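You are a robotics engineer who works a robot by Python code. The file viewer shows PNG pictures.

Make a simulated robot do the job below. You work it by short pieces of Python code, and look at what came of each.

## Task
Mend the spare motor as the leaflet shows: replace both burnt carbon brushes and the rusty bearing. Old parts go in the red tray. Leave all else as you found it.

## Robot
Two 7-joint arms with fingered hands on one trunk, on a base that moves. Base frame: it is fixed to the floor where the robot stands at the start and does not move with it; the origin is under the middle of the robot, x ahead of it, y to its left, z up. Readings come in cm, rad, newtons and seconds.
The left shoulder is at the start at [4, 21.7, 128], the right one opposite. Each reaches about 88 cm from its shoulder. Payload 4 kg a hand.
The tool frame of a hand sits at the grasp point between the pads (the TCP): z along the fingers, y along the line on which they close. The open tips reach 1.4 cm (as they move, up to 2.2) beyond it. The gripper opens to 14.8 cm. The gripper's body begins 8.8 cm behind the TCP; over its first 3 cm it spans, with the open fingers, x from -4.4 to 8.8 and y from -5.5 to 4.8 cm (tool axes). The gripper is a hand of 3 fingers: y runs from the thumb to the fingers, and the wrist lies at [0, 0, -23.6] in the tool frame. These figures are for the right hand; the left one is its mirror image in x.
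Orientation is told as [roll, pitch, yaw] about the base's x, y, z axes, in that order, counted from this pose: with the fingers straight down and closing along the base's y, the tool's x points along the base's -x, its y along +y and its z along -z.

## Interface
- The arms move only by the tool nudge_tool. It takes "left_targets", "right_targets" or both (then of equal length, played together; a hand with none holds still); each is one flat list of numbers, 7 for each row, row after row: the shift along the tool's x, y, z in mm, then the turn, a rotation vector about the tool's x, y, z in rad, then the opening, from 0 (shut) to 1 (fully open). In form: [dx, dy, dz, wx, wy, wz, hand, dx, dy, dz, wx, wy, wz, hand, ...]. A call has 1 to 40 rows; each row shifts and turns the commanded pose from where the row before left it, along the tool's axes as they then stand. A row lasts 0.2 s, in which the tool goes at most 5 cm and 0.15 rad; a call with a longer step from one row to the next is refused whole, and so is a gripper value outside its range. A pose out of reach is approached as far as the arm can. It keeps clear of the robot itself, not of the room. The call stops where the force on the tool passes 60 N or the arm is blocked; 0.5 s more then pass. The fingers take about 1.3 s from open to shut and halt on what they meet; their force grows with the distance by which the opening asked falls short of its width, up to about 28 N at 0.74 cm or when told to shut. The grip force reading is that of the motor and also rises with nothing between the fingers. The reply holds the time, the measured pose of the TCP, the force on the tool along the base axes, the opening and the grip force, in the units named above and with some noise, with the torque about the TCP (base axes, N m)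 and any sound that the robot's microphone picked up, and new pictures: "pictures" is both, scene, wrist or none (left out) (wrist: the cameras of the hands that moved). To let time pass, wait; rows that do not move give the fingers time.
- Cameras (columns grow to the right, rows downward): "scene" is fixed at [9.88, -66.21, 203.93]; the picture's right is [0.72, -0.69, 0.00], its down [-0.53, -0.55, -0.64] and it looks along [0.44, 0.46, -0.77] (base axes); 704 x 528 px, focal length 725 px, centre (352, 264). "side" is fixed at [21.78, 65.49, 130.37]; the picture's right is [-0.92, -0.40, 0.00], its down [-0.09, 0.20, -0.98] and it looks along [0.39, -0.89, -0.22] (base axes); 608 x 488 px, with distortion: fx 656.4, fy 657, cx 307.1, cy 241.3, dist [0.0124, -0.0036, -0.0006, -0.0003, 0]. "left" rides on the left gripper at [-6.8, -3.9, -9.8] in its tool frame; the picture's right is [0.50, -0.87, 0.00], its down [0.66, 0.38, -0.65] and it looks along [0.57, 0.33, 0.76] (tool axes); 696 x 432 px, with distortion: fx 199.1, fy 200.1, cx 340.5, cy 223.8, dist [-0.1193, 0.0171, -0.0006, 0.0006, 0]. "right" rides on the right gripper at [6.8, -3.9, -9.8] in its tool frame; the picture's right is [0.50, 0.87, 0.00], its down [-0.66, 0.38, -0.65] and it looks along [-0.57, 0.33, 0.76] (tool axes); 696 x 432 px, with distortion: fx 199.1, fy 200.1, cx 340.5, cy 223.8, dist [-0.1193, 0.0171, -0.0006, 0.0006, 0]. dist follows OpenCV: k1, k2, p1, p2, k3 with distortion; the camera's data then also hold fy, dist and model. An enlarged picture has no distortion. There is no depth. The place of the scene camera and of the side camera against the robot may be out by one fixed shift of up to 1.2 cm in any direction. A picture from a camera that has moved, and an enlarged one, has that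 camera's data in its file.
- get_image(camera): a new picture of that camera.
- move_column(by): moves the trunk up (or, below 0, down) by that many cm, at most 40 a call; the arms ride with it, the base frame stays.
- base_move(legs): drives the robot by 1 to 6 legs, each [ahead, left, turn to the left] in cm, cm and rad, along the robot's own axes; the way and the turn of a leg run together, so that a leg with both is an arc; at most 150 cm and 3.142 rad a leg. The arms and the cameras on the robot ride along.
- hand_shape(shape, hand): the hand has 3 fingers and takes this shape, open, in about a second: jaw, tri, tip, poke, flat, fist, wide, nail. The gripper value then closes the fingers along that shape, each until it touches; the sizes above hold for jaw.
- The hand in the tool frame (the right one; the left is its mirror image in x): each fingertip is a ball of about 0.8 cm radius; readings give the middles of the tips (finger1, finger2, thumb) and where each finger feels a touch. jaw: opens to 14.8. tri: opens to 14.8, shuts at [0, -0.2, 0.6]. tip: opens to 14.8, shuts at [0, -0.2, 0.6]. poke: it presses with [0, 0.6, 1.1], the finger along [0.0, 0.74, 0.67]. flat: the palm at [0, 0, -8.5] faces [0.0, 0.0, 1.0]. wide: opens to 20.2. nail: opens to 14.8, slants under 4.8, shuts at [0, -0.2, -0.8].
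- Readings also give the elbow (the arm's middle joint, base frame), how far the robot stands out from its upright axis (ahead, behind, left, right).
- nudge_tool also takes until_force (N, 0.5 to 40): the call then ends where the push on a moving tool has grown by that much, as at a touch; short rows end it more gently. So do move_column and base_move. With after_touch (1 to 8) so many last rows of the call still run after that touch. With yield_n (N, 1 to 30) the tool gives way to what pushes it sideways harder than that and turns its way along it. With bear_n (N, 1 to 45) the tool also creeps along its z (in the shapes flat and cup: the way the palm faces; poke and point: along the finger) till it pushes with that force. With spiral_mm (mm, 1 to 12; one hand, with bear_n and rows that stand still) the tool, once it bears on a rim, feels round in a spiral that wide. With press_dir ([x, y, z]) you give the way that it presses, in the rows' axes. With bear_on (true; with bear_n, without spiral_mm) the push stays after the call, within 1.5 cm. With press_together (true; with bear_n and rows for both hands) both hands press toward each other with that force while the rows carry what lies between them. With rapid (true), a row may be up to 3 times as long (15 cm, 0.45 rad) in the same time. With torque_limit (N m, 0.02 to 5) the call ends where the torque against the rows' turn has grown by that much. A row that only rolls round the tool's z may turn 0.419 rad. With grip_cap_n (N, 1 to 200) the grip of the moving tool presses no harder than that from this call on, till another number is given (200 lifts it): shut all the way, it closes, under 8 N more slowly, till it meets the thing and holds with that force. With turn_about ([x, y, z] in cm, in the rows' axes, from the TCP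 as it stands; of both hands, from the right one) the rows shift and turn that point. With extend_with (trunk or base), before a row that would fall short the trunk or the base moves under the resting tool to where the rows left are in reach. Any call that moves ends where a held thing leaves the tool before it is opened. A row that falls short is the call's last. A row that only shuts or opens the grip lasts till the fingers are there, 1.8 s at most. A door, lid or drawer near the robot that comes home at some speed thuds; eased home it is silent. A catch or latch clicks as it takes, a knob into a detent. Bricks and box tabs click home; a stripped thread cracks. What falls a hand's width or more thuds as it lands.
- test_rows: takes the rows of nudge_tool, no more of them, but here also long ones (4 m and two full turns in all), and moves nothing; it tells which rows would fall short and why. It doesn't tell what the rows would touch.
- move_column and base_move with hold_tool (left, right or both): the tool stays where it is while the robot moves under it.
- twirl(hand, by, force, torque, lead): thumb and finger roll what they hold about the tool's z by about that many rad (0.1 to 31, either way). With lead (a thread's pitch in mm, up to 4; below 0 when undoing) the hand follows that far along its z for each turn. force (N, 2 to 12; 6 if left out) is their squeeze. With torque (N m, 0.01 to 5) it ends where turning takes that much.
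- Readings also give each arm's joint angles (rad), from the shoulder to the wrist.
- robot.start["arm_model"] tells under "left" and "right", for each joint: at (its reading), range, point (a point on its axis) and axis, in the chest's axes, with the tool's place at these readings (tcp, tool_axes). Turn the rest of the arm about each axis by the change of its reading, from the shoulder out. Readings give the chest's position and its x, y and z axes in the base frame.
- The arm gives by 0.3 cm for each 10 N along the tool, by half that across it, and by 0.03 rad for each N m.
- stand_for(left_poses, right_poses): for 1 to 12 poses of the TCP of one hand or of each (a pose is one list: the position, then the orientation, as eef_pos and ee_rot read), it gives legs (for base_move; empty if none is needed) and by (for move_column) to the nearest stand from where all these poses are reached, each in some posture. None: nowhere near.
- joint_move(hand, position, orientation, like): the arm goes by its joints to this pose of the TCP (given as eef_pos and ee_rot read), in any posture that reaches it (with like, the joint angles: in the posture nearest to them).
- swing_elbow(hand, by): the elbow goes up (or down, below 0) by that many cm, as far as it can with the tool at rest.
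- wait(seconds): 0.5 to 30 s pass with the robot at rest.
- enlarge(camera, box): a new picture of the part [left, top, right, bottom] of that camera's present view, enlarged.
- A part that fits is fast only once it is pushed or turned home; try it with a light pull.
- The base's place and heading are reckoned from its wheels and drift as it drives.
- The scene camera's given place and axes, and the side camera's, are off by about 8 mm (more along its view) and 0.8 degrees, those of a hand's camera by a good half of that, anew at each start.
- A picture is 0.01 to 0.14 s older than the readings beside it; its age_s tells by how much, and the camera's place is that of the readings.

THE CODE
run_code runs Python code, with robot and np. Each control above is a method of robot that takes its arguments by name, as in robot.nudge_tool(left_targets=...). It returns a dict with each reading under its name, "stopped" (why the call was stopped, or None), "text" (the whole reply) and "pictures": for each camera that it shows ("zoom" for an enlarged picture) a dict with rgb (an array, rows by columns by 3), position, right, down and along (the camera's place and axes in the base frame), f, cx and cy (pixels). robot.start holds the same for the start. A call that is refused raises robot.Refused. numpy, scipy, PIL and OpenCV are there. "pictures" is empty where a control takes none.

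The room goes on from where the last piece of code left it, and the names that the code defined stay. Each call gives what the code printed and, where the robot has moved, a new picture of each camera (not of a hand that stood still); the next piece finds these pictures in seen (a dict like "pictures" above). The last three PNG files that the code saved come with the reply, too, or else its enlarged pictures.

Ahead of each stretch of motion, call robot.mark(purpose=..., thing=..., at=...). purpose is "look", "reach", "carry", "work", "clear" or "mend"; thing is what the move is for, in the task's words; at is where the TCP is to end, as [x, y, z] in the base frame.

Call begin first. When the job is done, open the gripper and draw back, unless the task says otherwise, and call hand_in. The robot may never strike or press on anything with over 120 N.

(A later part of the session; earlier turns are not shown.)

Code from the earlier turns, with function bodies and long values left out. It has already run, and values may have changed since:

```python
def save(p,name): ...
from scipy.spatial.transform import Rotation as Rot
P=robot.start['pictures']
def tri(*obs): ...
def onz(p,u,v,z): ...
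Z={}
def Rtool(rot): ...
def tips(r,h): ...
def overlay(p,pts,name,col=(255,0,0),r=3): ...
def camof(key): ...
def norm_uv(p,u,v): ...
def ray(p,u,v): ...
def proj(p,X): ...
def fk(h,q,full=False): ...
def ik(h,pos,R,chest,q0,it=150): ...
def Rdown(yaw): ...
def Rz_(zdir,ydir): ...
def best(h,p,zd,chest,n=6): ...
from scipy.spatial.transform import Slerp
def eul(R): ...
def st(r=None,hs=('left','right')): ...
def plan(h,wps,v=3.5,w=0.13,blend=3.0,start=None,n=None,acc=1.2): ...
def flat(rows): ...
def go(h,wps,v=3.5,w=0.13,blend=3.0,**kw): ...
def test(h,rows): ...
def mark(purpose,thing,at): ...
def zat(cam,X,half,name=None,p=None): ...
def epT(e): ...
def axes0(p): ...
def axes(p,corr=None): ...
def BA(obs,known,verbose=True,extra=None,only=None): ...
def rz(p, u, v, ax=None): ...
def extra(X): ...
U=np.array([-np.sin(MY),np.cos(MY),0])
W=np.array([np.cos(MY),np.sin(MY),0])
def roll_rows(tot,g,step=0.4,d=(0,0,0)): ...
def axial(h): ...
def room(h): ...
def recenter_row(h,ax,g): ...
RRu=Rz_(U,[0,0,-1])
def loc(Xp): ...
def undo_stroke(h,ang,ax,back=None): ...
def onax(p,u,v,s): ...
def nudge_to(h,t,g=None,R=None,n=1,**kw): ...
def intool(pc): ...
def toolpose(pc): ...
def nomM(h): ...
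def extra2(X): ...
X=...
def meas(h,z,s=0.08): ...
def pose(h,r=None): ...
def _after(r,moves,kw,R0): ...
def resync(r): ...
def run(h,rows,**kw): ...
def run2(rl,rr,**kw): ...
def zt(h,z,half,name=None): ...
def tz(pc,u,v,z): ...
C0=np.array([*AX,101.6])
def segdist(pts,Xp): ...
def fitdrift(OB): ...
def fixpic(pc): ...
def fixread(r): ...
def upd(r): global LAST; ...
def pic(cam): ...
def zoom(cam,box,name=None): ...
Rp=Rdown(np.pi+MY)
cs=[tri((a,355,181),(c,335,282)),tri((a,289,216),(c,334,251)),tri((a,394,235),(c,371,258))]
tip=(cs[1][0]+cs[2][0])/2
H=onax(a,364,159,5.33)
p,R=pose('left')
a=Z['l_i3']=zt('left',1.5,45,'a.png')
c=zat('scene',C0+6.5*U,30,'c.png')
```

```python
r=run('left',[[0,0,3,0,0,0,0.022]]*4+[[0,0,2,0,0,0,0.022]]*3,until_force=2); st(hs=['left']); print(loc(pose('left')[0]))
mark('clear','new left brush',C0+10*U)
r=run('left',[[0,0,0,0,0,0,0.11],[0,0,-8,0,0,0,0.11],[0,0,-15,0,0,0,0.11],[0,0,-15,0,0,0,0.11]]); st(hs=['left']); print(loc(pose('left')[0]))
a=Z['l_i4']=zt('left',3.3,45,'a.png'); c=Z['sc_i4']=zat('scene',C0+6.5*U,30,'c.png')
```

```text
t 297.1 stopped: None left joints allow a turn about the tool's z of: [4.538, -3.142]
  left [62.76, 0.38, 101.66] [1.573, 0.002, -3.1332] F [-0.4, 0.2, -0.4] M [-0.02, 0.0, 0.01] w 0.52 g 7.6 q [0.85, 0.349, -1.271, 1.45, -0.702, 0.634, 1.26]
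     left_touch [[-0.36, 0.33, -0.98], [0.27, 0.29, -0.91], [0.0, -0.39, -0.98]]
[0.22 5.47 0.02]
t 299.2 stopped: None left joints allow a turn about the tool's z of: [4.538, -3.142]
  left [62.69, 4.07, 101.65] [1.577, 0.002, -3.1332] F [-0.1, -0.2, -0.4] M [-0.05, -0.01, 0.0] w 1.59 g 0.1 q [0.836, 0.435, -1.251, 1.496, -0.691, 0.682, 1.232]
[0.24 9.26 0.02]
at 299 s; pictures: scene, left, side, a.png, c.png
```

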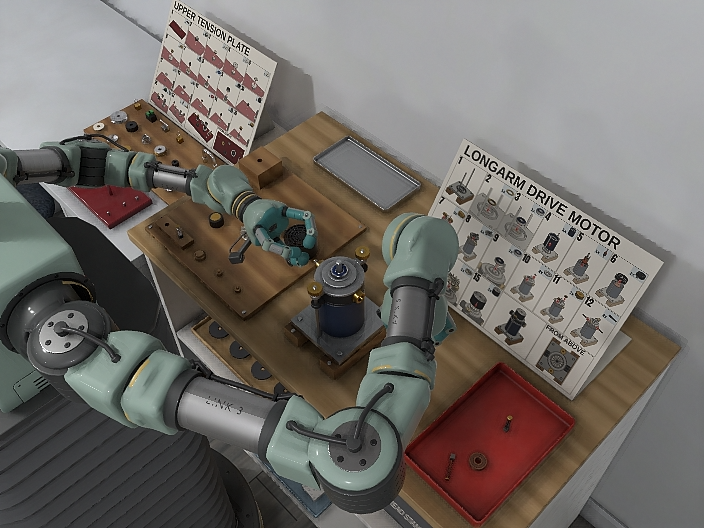

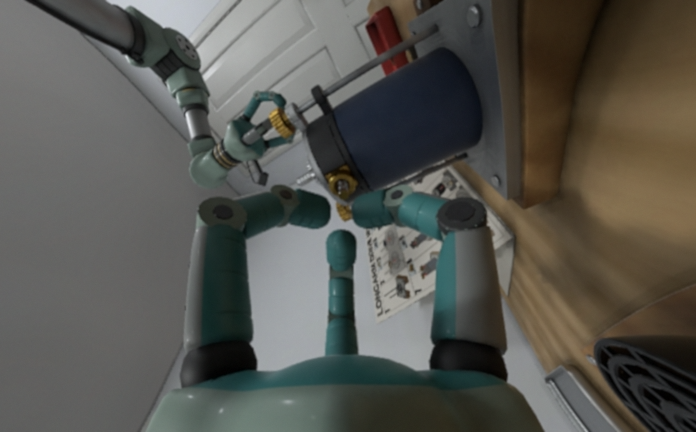

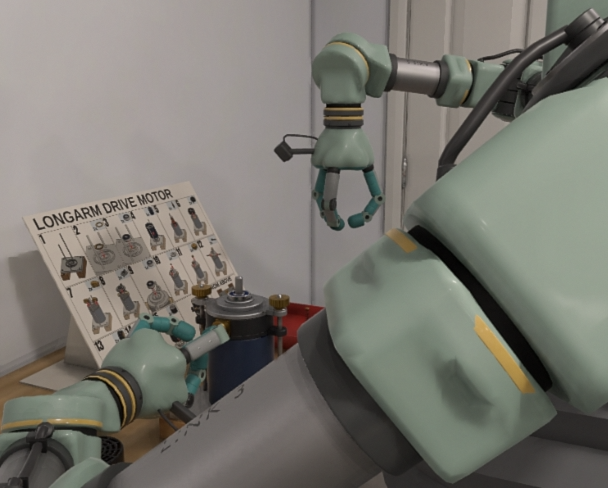

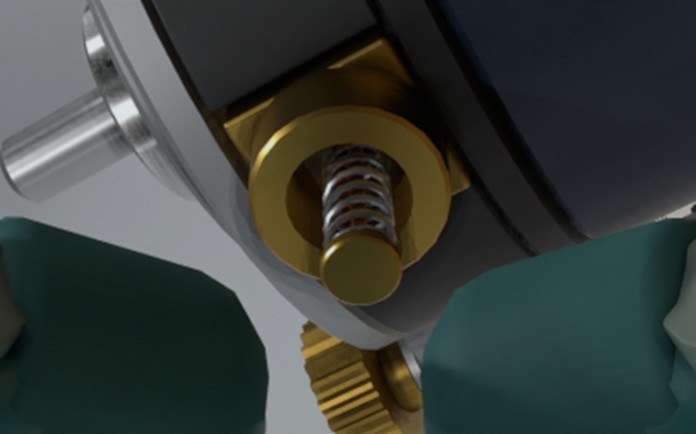

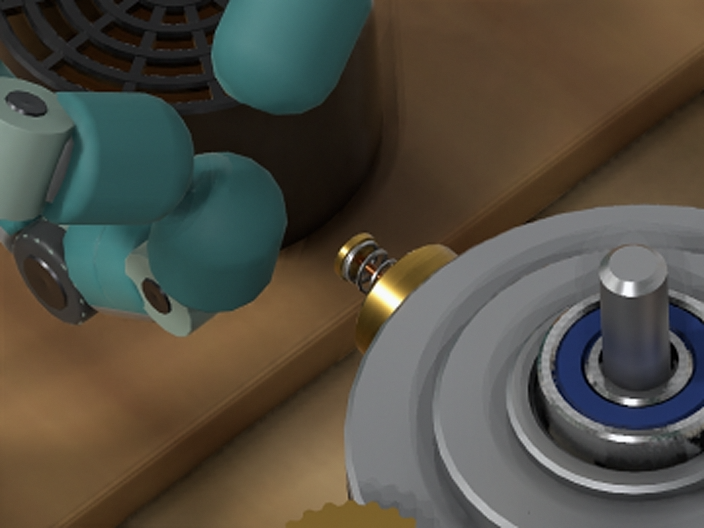

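```python
print(onz(P['scene'],237,165,86.5),onz(P['scene'],160,100,86.5))
p,R=pose('left'); Rw=Rdown(np.pi+0.2)
rl=plan('left',[([62,20,103],Slerp([0,1],Rot.from_matrix(np.array([R,Rw])))([0.4])[0].as_matrix(),None),([61,56,106],Rw,0.3)],blend=5,v=4)
rr=plan('right',[([55,-8,113],Rp,0.11),([53.7,25,108],None,None),([53.65,34.85,100],None,None),([53.65,34.85,93.6],None,None)],blend=4)
t=robot.test_rows(left_targets=flat(np.vstack([rl]+[[0,0,0,0,0,0,.3]]*(len(rr)-len(rl)))),right_targets=flat(rr)); print(t['text'],len(rl),len(rr))
if 'every row' in t['text']:
    mark('reach','new right brush',[53.65,34.85,93.6])
    r=run2(rl,rr); st(); print(r['left_elbow'],r['right_elbow'])
    Z['r_nr']=zt('right',3,40,'a.png'); print(pose('right')[0]); Z['sc_nr']=zoom('scene',[155,210,215,260],'c.png')
```

```text
[76.88 45.93 86.5 ] [77.9  79.18 86.5 ]
every row is in reach
left fingertips at the last pose, as now bent (base frame): [[59.6, 54.6, 106.8], [62.2, 55.2, 106.9], [60.5, 57.3, 106.8]]
right fingertips at the last pose, as now bent (base frame): [[55.2, 33.7, 94.3], [52.4, 33.7, 94.3], [53.8, 36.1, 94.3]] 16 22
t 305.0 stopped: None left joints allow a turn about the tool's z of: [4.887, -1.222] right joints allow a turn about the tool's z of: [3.84, -2.618]
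  left [60.78, 55.97, 105.98] [0.006, -0.003, -2.9342] F [-0.6, -0.1, 0.7] M [0.01, 0.01, 0.03] w 4.22 g 0.1 q [2.037, 1.112, -2.169, 1.766, -1.888, 1.625, 1.866]
  right [53.81, 34.85, 93.51] [0.005, -0.001, -3.1402] F [0.3, 0.2, 0.2] M [-0.03, 0.0, 0.03] w 1.6 g 0.1 q [1.295, -0.297, -1.607, 1.293, -2.435, 1.874, -0.571]
[36.01, 67.85, 135.04] [51.42, 6.6, 118.94]
[53.72 34.83 93.53]
at 305 s; pictures: scene, right, left, side, a.png, c.png
```

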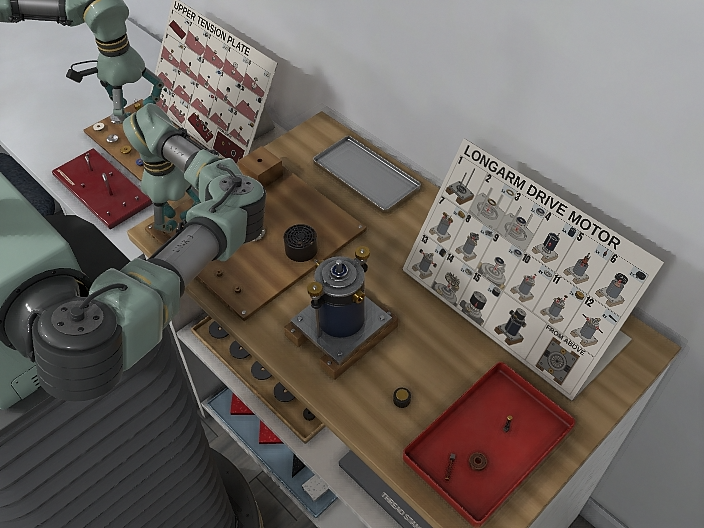

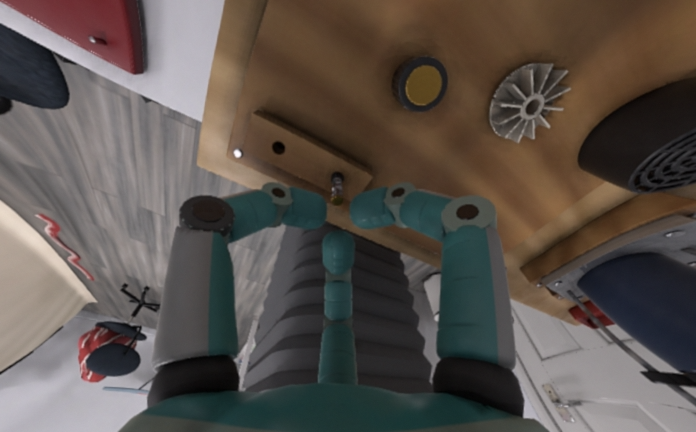

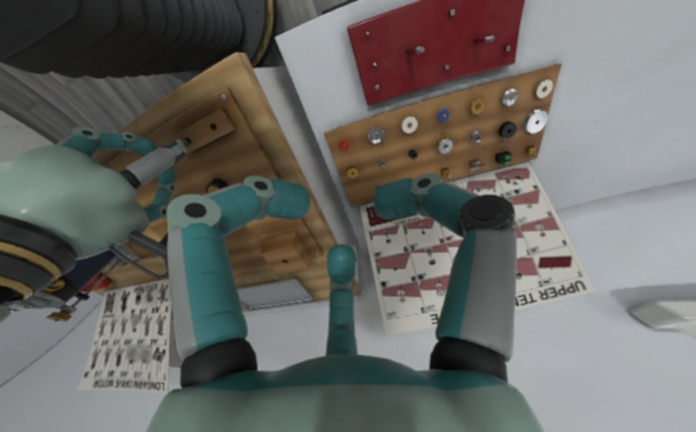

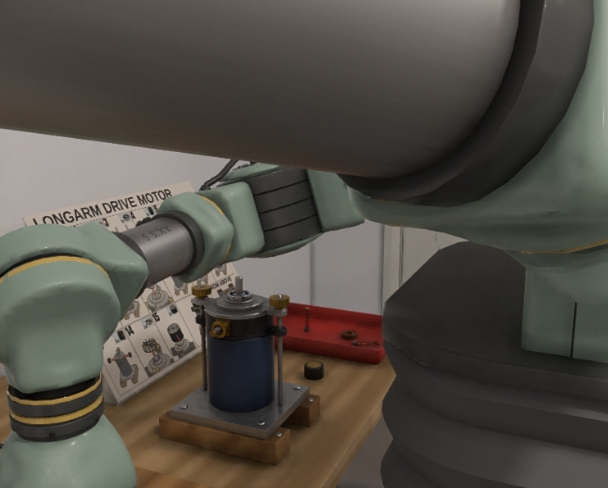

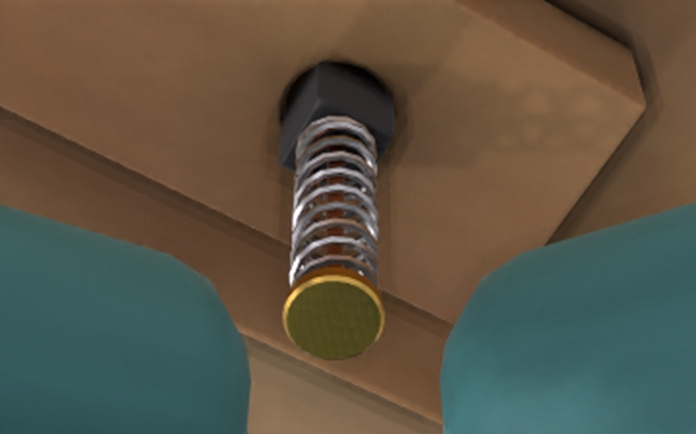

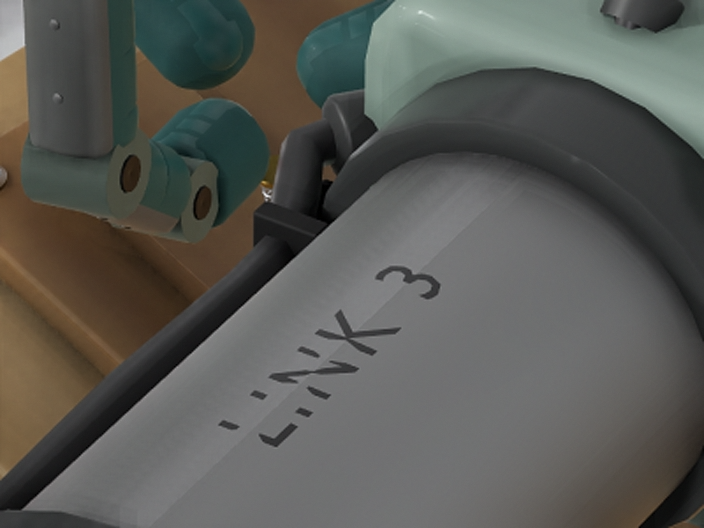

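```python
a=Z['r_nr']; p,R=pose('right')
c0,c1,c2=[onz(a,*uv,89.0) for uv in ((319,98),(392,131),(282,161))]; print(c0,c1-c0,c2-c0,np.degrees(np.arctan2(*(c1-c0)[[1,0]])),np.degrees(np.arctan2(*(c2-c0)[[1,0]])))
e=tz(a,334,319,p[2]-91.87); tg=p+R@e; print(e,tg); tg[2]=90.57
r=go('right',[([tg[0],tg[1],92.6],Rdown(np.pi+0.015),0.1),(tg,None,0.1)],v=1.3,blend=0.5); st(hs=['right']); print(r['right_fingertips'])
a=Z['r_nr2']=zt('right',-0.5,40,'a.png'); print(pose('right')[0],proj(intool(a),[[0,0,-1.3],[0,0,1.4]]))
```

```text
[53.88 35.2  89.  ] [ 0.04 -0.73  0.  ] [-0.73 -0.01  0.  ] -86.86364163166749 -179.21517539700773
[-0.14 -0.03  1.66] [53.58 34.85 91.87]
t 306.2 stopped: None right joints allow a turn about the tool's z of: [3.84, -2.618]
  right [53.81, 34.9, 90.43] [0.004, 0.0, -3.1262] F [-0.2, 0.7, -0.1] M [-0.02, 0.0, -0.04] w 1.43 g 0.2 q [1.234, -0.3, -1.623, 1.262, -2.478, 1.841, -0.59]
[[1.27, 0.79, -0.81], [-1.34, 0.71, -0.77], [0.01, -1.55, -0.85]]
[53.69 34.88 90.51] [[343.69 294.66]
 [346.22  57.73]]
at 306 s; pictures: scene, right, side, a.png
```

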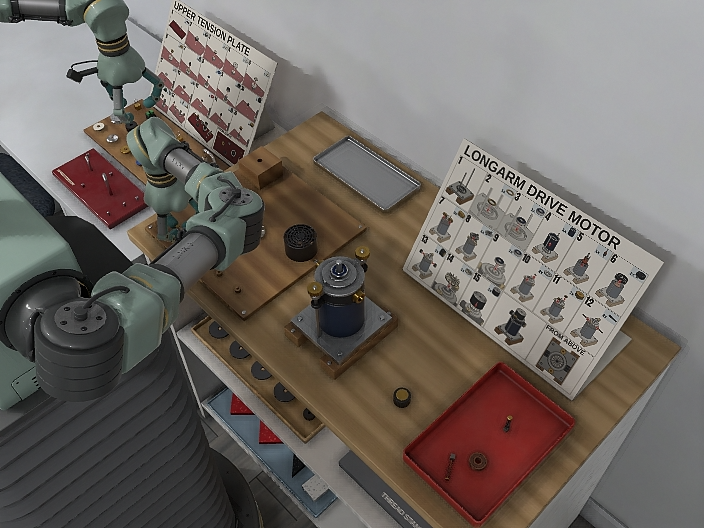

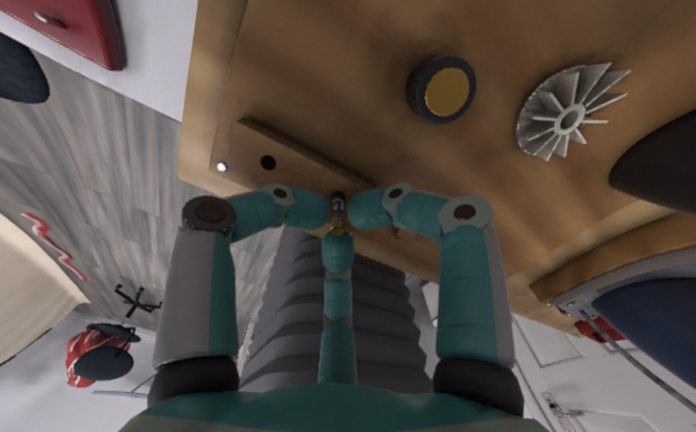

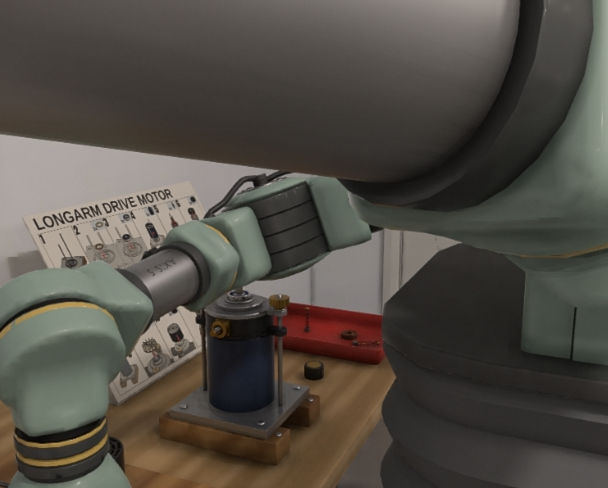

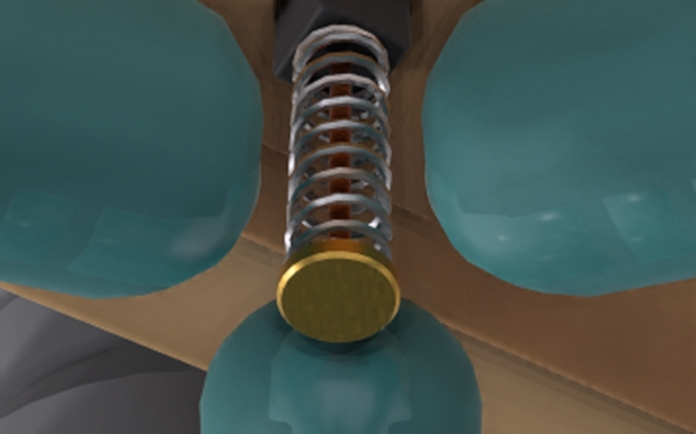

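```python
r=run('right',[[0,0,0,0,0,0,0.022]]*3,grip_cap_n=10); st(hs=['right']); print(r['right_fingertips'])
if r.get('right_touch') and all(r['right_touch']):
    mark('carry','new right brush to its holder',C0-9.7*U)
    r=run('right',[[0,0,-4,0,0,0,0.022]]+[[0,0,-8,0,0,0,0.022]]*2,until_force=5); st(hs=['right'])
    a=Z['r_nr3']=zt('right',0.8,45,'b.png')
    p,R=pose('right'); sl=Slerp([0,1],Rot.from_matrix(np.array([R,RRu])))
    rr=plan('right',[([p[0]+.3,p[1]-1,101],None,None),([57,12,115],None,None),([60,-12,115],sl([0.3])[0].as_matrix(),None),([62.5,-20,104],sl([0.9])[0].as_matrix(),None),(C0-12.5*U,RRu,None),(C0-9.7*U,RRu,None)],blend=4,v=3.6)
    t=robot.test_rows(right_targets=flat(rr)); print(t['text'],len(rr))
    if 'every row' in t['text'] and all(r.get('right_touch') or [0]):
        r=run('right',rr); st(hs=['right']); print(r['right_fingertips'],r['right_elbow'])
        a=Z['r_i1']=zt('right',3.3,45,'a.png'); print(loc(pose('right')[0]),proj(intool(a),[[0,0,-1.3],[0,0,1.4],[0,0,3.3]]))
        c=Z['sc_ir1']=zat('scene',C0-6.5*U,30,'c.png')
```

```text
t 307.3 stopped: None right joints allow a turn about the tool's z of: [3.84, -2.618]
  right [53.8, 34.92, 90.42] [0.003, 0.0, -3.1242] F [0.5, -0.4, -0.3] M [0.02, -0.02, 0.03] w 0.65 g 10.5 q [1.234, -0.3, -1.623, 1.262, -2.478, 1.84, -0.59]
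     right_mean force [0.03, -0.13, 0.17]
     right_touch [[0.3, 0.13, -0.89], [-0.27, 0.19, -0.7], [0.0, -0.41, -0.85]]
[[0.78, 0.53, -1.01], [-0.82, 0.34, -1.02], [-0.05, -1.01, -1.01]]
t 308.7 stopped: None right joints allow a turn about the tool's z of: [3.84, -2.618]
  right [53.71, 34.94, 92.55] [0.003, 0.0, -3.1262] F [0.6, 0.1, -0.7] M [0.01, -0.01, 0.0] w 0.61 g 9.8 q [1.274, -0.297, -1.609, 1.292, -2.457, 1.869, -0.585]
     right_touch [[0.31, 0.16, -0.78], [-0.29, 0.15, -0.85], [-0.02, -0.4, -0.9]]
every row is in reach
right fingertips at the last pose, as now bent (base frame): [[63.5, -16.2, 100.8], [61.9, -16.3, 100.9], [62.7, -16.3, 102.3]] 27
t 314.8 stopped: None right joints allow a turn about the tool's z of: [6.109, -0.349]
  right [62.91, -15.1, 101.29] [-1.577, -0.003, -3.1272] F [-0.5, 0.3, -0.4] M [0.06, 0.0, -0.01] w 0.56 g 9.2 q [0.778, 0.899, -0.972, 0.908, -1.044, 2.044, -2.59]
     right_touch [[0.23, 0.3, -0.86], [-0.3, 0.3, -0.83], [0.08, -0.47, -0.93]]
[[0.77, 0.47, -1.0], [-0.82, 0.53, -0.87], [0.02, -0.93, -1.03]] [37.22, -34.05, 111.61]
[ 0.32 -9.93 -0.25] [[344.14 538.63]
 [346.36 330.4 ]
 [347.55 218.92]]
at 315 s; pictures: scene, right, side, b.png, a.png, c.png
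```

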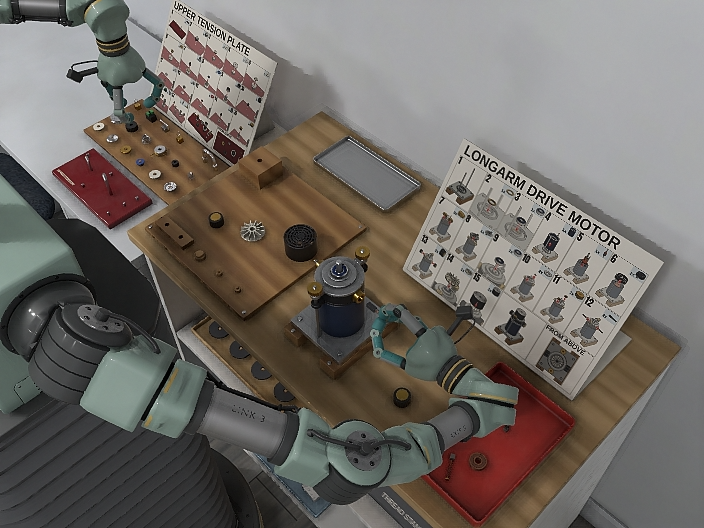

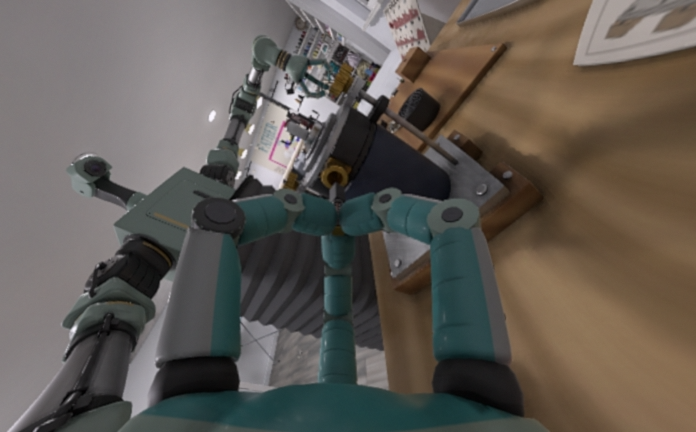

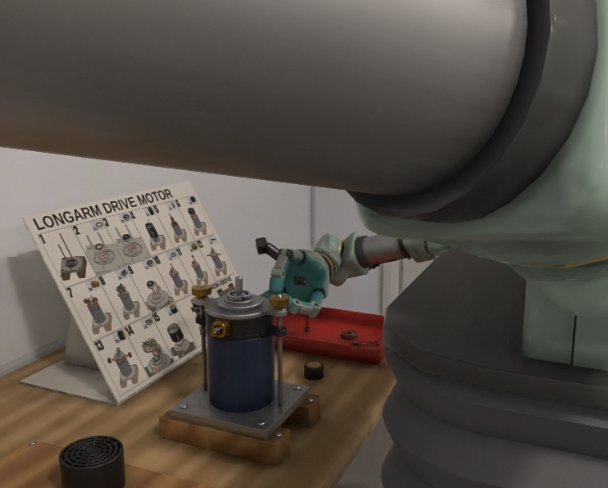

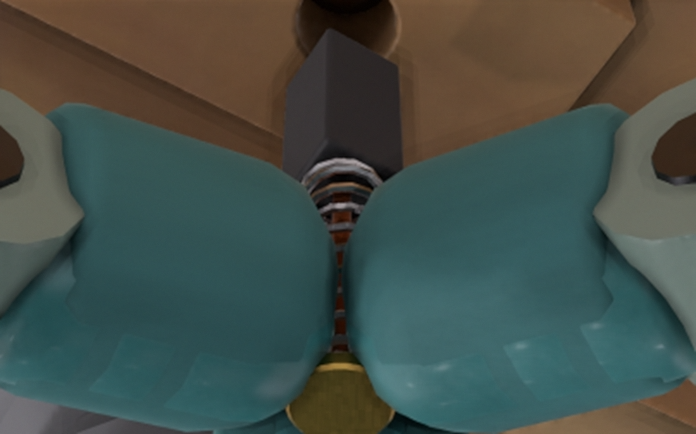

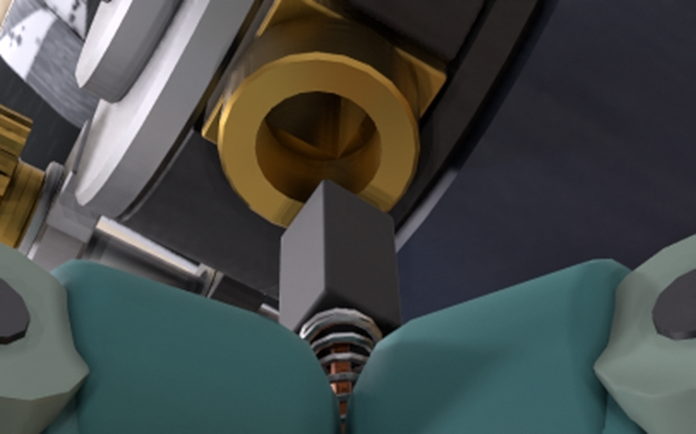

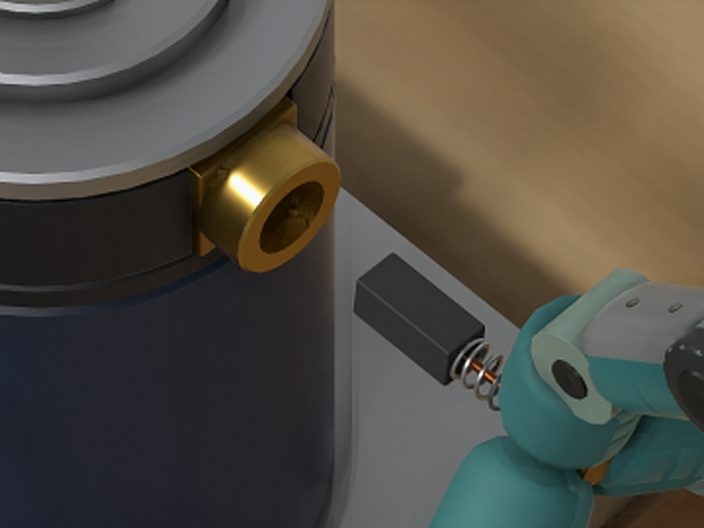

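```python
a=Z['r_i1']; b=Z['sc_ir1']
m,e=tri((a,319,147),(b,291,218)); print('mouth',loc(m),e)
print('mouth on ax', loc(onax(a,319,147,-5.35)), loc(onax(b,291,218,-5.35)))
for ua in [(325,181),(282,236),(393,216)]:
    for ub in [(393,253),(357,278),(355,310)]:
        X_,e=tri((a,*ua),(b,*ub)); print(ua,ub,loc(X_),e)
print(loc(pose('right')[0]), pose('right')[1].round(3))
from PIL import Image
Image.fromarray(a['rgb']).save('/tmp/a.png'); Image.fromarray(b['rgb']).save('/tmp/b.png')
Image.fromarray(Z['l_i3']['rgb']).save('/tmp/c.png')
```

```text
mouth [ 0.07 -5.24 -0.02] [0.12, 0.12]
mouth on ax [ 0.23 -5.35  0.09] [-0.06 -5.35  0.02]
(325, 181) (393, 253) [ 0.58 -6.86  0.15] [0.1, 0.1]
(325, 181) (357, 278) [ 0.21 -6.51 -0.09] [0.32, 0.32]
(325, 181) (355, 310) [ 0.07 -6.65 -0.22] [0.55, 0.55]
(282, 236) (393, 253) [ 0.22 -7.17  0.44] [0.11, 0.11]
(282, 236) (357, 278) [-0.16 -6.84  0.21] [0.1, 0.1]
(282, 236) (355, 310) [-0.3  -6.97  0.08] [0.33, 0.33]
(393, 216) (393, 253) [ 0.69 -6.71 -0.48] [0.12, 0.12]
(393, 216) (357, 278) [ 0.33 -6.34 -0.74] [0.09, 0.09]
(393, 216) (355, 310) [ 0.19 -6.48 -0.87] [0.32, 0.32]
[ 0.32 -9.93 -0.25] [[ 1.   -0.   -0.01]
 [ 0.01  0.01  1.  ]
 [-0.   -1.    0.01]]
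at 315 s; pictures: a.png, b.png, c.png
```

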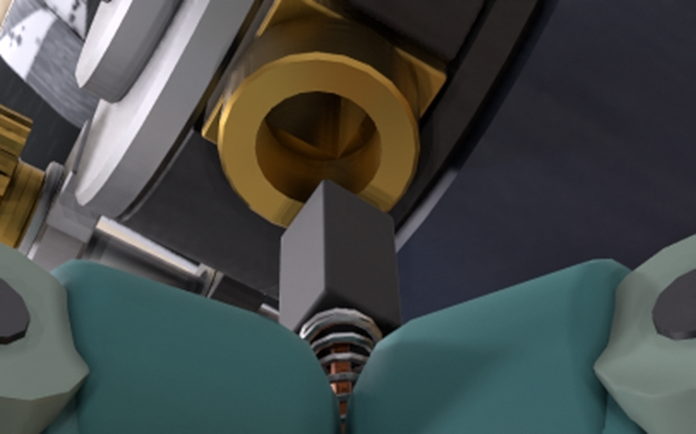

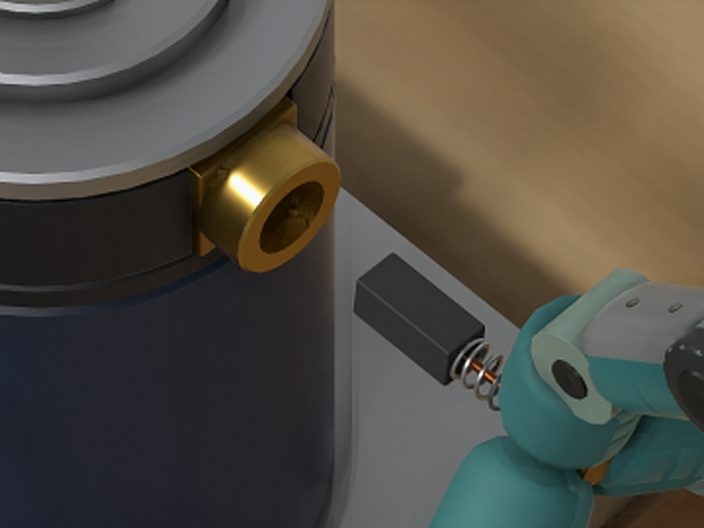

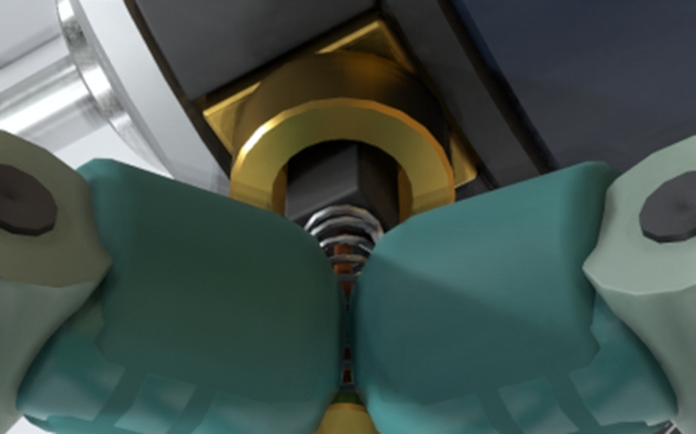

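```python
for s in (-6.85,):
    print([loc(onax(a,*u,s)) for u in [(325,181),(282,236),(393,216)]], loc(onax(a,319,147,-5.24)))
    print([loc(onax(b,*u,s)) for u in [(393,253),(357,278),(355,310)]], loc(onax(b,291,218,-5.24)))
def Wd(x,ax,z): return C0+W*x+U*ax+np.array([0,0,z])
t=Wd(0.32-0.13,-9.93+1.25,-0.25+0.2)
mark('carry','new right carbon brush',t)
r=nudge_to('right',t,n=3,until_force=2)
st(hs=['right']); print(loc(pose('right')[0]))
Z['r_i2']=zt('right',3.3,45,'r_i2'); Z['sc_ir2']=zat('scene',Wd(0,-6,0),22,'sc_ir2')
```

```text
[array([ 0.66, -6.85,  0.22]), array([-0.06, -6.85,  0.29]), array([ 0.66, -6.85, -0.52])] [ 0.18 -5.24  0.07]
[array([ 0.56, -6.85, -0.01]), array([-0.19, -6.85,  0.09]), array([-0.23, -6.85, -0.66])] [ 0.05 -5.24 -0.19]
t 316.7 stopped: None right joints allow a turn about the tool's z of: [6.109, -0.524]
  right [62.54, -13.62, 101.6] [-1.577, -0.002, -3.1252] F [0.5, -0.6, -0.7] M [0.01, -0.01, 0.02] w 0.55 g 9.4 q [0.75, 0.911, -0.948, 0.997, -1.0, 1.951, -2.517]
     right_touch [[0.36, 0.3, -0.88], [-0.34, 0.16, -0.84], [0.14, -0.43, -0.88]]
[ 0.1  -8.6  -0.03]
Traceback (most recent call last):
  File "code74", line 43, in zt
    pz=zoom(h,[round(u-half),round(v-hh),round(u+half),round(v+hh)],name)
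  File "code91", line 32, in zoom
    p=_z(cam,box,name); p['ep']=1; return fixpic(p)
  File "code11", line 11, in zoom
    if name: save(p,name)
             ~~~~^^^^^^^^
  File "code1", line 4, in save
    Image.fromarray(p['rgb'] if isinstance(p,dict) else p).save(name)
    ~~~~~~~~~~~~~~~~~~~~~~~~~~~~~~~~~~~~~~~~~~~~~~~~~~~~~~~~~~~^^^^^^
ValueError: unknown file extension:
at 317 s; pictures: scene, right, side, 497_zoom.png
```

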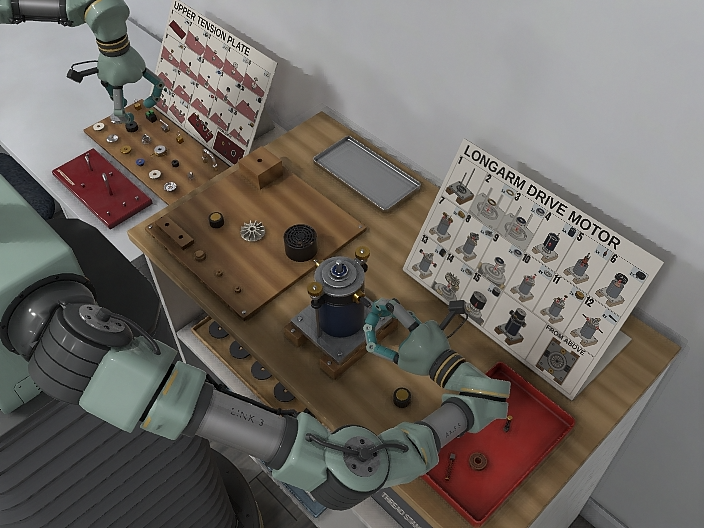

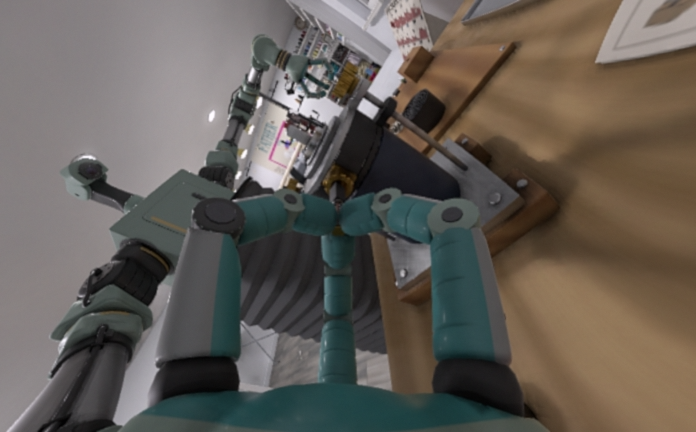

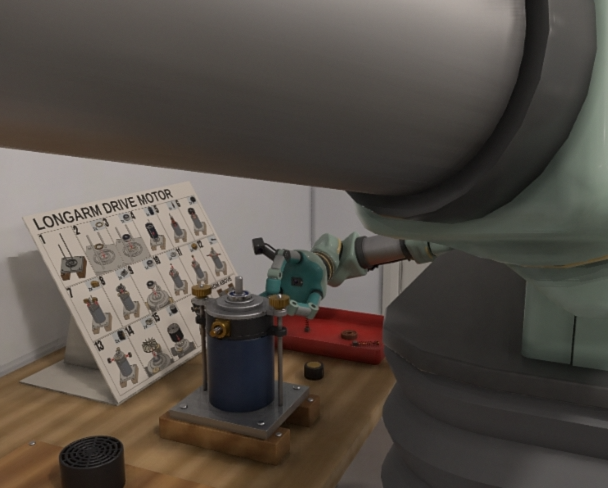

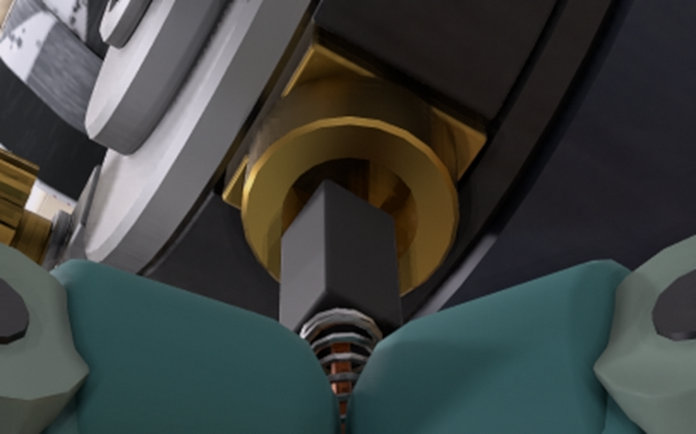

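```python
Z['r_i2']=zt('right',3.3,45,'r_i2.png'); Z['sc_ir2']=zat('scene',Wd(0,-6,0),22,'sc_ir2.png')
```

```text
at 317 s; pictures: r_i2.png, sc_ir2.png
```

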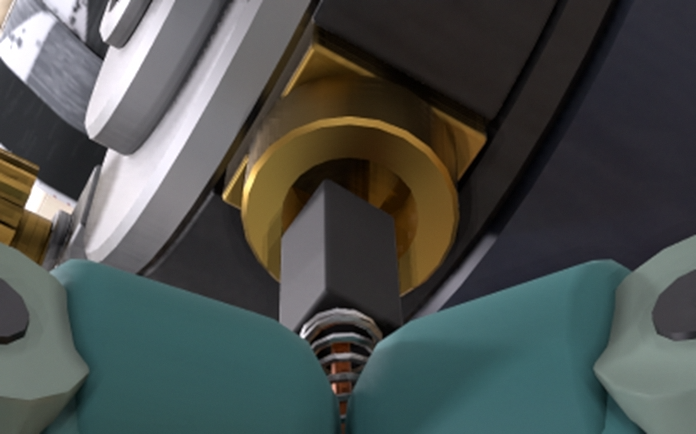

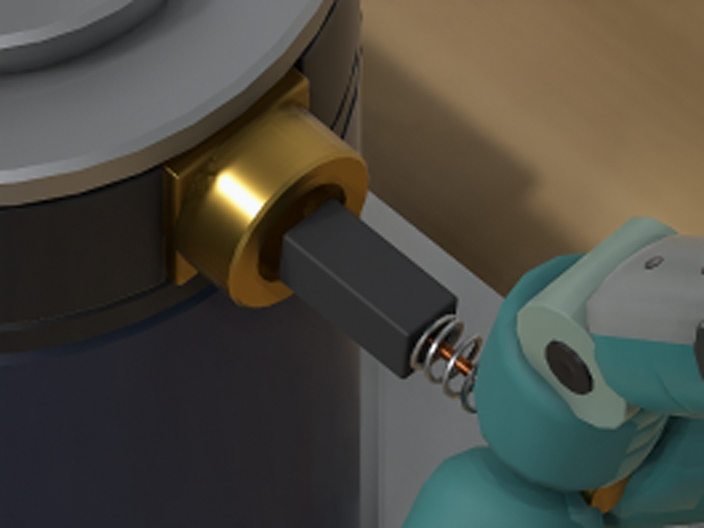

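```python
a=Z['r_i2']; b=Z['sc_ir2']
m,e=tri((a,350,218),(b,299,231)); print('mouth',loc(m),e)
print(loc(tri((a,325,181),(b,334,200))[0]), loc(tri((a,282,236),(b,283,235))[0]))
for s in (-5.45,-5.55):
    ca=[loc(onax(a,*u,s)) for u in [(325,181),(282,236),(393,216)]]; ma=loc(onax(a,350,218,-5.25))
    cb=[loc(onax(b,*u,s)) for u in [(334,200),(283,235),(281,279)]]; mb=loc(onax(b,299,231,-5.25))
    print(s,'hand',(ca[1]+ca[2])/2-ma,'scene',(cb[0]+cb[2])/2-mb)
```

```text
mouth [ 0.02 -5.24 -0.04] [0.05, 0.05]
[ 0.36 -5.45  0.42] [-0.39 -5.43  0.48]
-5.45 hand [-0.04 -0.2   0.12] scene [-0.07 -0.2   0.1 ]
-5.55 hand [ 0.02 -0.3   0.14] scene [-0.17 -0.3   0.29]
at 317 s; pictures: none, as the robot has not moved
```

```python
mark('carry','new right carbon brush',Wd(0.15,-5.45,-0.13))
p,R=pose('right')
d0=R.T@(W*0.05+np.array([0,0,-0.11]))*10
du=R.T@U
rows=[[*(d0+du*0.5),0,0,0,0.022]]+[[*(du*2),0,0,0,0.022]]*3+[[*(du*3),0,0,0,0.022]]*3
r=run('right',rows,until_force=2)
st(hs=['right']); print(loc(pose('right')[0]))
Z['r_i3']=zt('right',2.5,45,'r_i3.png'); Z['sc_ir3']=zat('scene',Wd(0,-6,0),22,'sc_ir3.png')
```

```text
t 318.7 stopped: None right joints allow a turn about the tool's z of: [6.109, -0.524]
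  right [62.67, -12.17, 101.41] [-1.577, -0.002, -3.1252] F [0.2, 0.6, 0.2] M [0.03, -0.01, -0.02] w 0.58 g 8.3 q [0.731, 0.906, -0.93, 1.052, -0.976, 1.876, -2.466]
     right_touch [[0.32, 0.26, -0.74], [-0.29, 0.31, -0.91], [-0.05, -0.48, -0.95]]
[ 0.12 -7.01 -0.13]
at 319 s; pictures: scene, right, side, r_i3.png, sc_ir3.png
```

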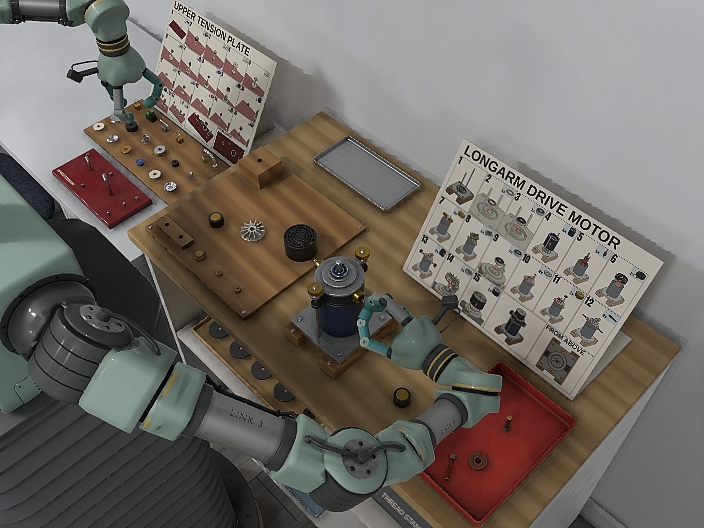

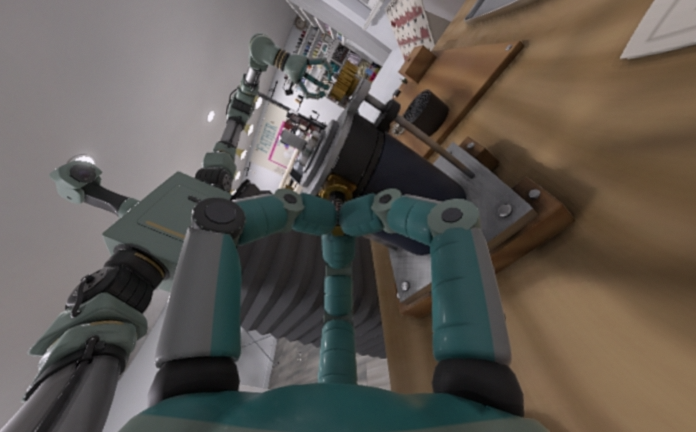

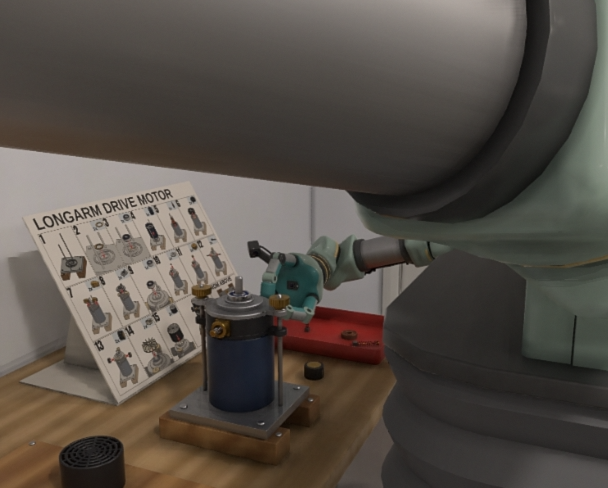

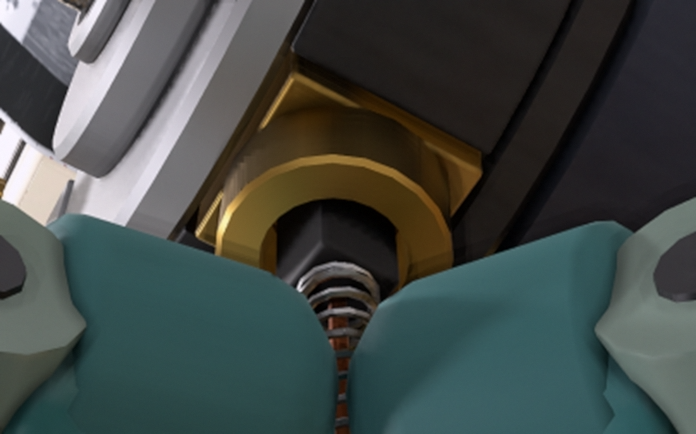

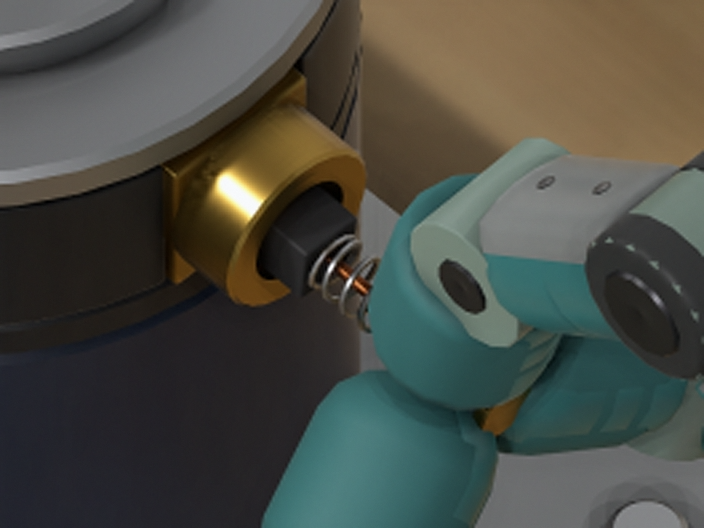

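```python
mark('carry','new right carbon brush',Wd(0.15,-5.45,-0.13))
p,R=pose('right'); du=R.T@U
rows=[[*(du*3),0,0,0,0.022]]*4+[[*(du*1.8),0,0,0,0.022]]*2
r=run('right',rows,until_force=2)
st(hs=['right']); print(loc(pose('right')[0]))
Z['r_i4']=zt('right',1.0,45,'r_i4.png'); Z['sc_ir4']=zat('scene',Wd(0,-6,0),22,'sc_ir4.png')
```

```text
t 320.6 stopped: None right joints allow a turn about the tool's z of: [6.109, -0.698]
  right [62.6, -10.54, 101.49] [-1.577, -0.002, -3.1252] F [-0.5, -0.8, 0.5] M [0.02, 0.0, -0.01] w 0.61 g 10.0 q [0.714, 0.901, -0.916, 1.112, -0.951, 1.803, -2.414]
     right_touch [[0.24, 0.27, -0.81], [-0.28, 0.19, -0.91], [0.06, -0.31, -0.95]]
[ 0.08 -5.42 -0.13]
at 321 s; pictures: scene, right, side, r_i4.png, sc_ir4.png
```

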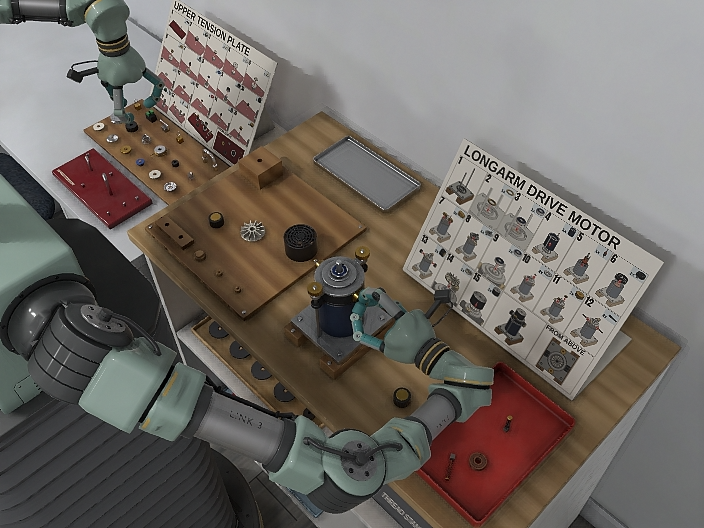

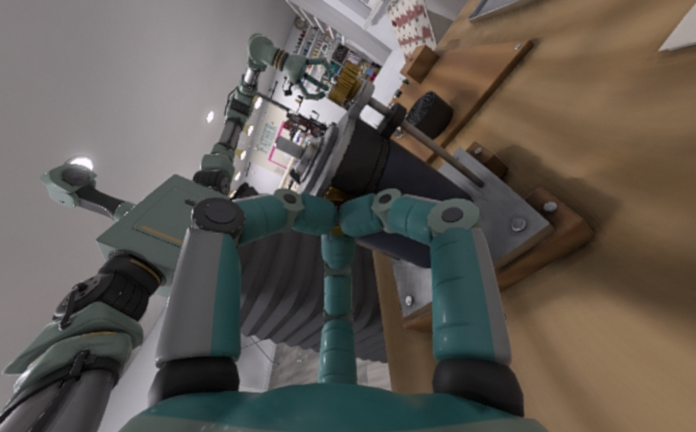

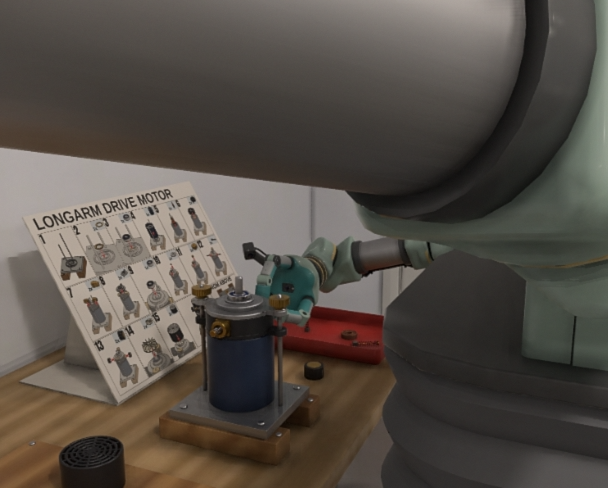

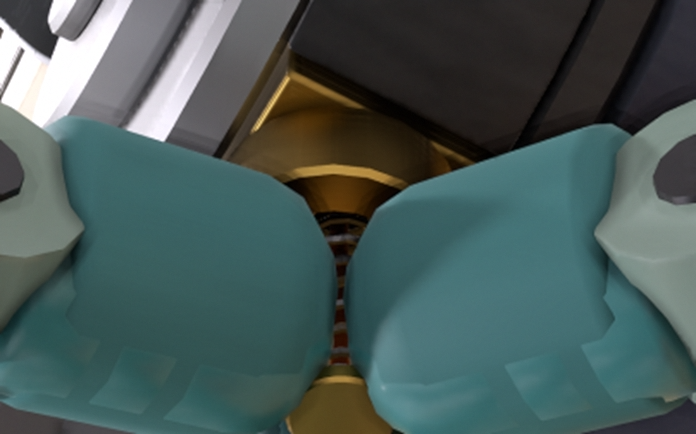

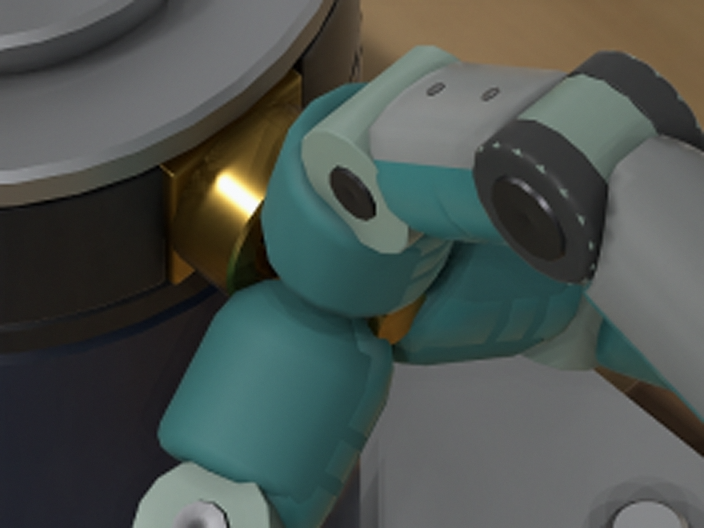

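```python
mark('clear','new right carbon brush',Wd(0.1,-7.6,-0.1))
p,R=pose('right'); du=R.T@U
rows=[[0,0,0,0,0,0,0.11]]+[[0,0,0,0,0,0,0.11]]+[[*(-du*5),0,0,0,0.11]]+[[*(-du*10),0,0,0,0.11]]+[[*(-du*7),0,0,0,0.11]]
r=run('right',rows)
st(hs=['right']); print(loc(pose('right')[0]))
Z['r_i5']=zt('right',1.5,45,'r_i5.png'); Z['sc_ir5']=zoom('scene',[335,280,385,318])
Z['si_l5']=zoom('side',[190,305,250,353])
def side_by_side(ps,name):
    ims=[p['rgb'] for p in ps]; H=max(i.shape[0] for i in ims)
    ims=[np.pad(i,((0,H-i.shape[0]),(0,4),(0,0))) for i in ims]
    Image.fromarray(np.hstack(ims)).save(name)
print([k for k in Z if k.startswith('sc')])
side_by_side([Z['sc_capb'],Z['sc_ir5']],'cmp1.png'); side_by_side([Z['si_l0'],Z['si_l5']],'cmp2.png')
```

```text
t 322.7 stopped: None right joints allow a turn about the tool's z of: [6.109, -0.524]
  right [62.64, -12.53, 101.48] [-1.577, -0.002, -3.1252] F [-0.3, -0.9, 0.6] M [0.02, -0.02, -0.03] w 1.54 g 0.1 q [0.737, 0.906, -0.93, 1.031, -0.988, 1.904, -2.482]
[ 0.07 -7.53 -0.11]
['sc_m', 'sc_b', 'sc_tl', 'sc_tr', 'sc_b2', 'sc_red', 'sc_cap', 'sc_1b', 'sc_1tl', 'sc_2m', 'sc_f', 'sc_g', 'sc_capb', 'sc_h', 'sc_h2', 'sc_brs', 'sc_h12', 'sc_d', 'sc_seat', 'sc_d2', 'sc_nb', 'sc_nl', 'sc_nl3', 'sc_i1', 'sc_i2', 'sc_i4', 'sc_nr', 'sc_ir1', 'sc_ir2', 'sc_ir3', 'sc_ir4', 'sc_ir5']
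at 323 s; pictures: scene, right, side, r_i5.png, cmp1.png, cmp2.png
```

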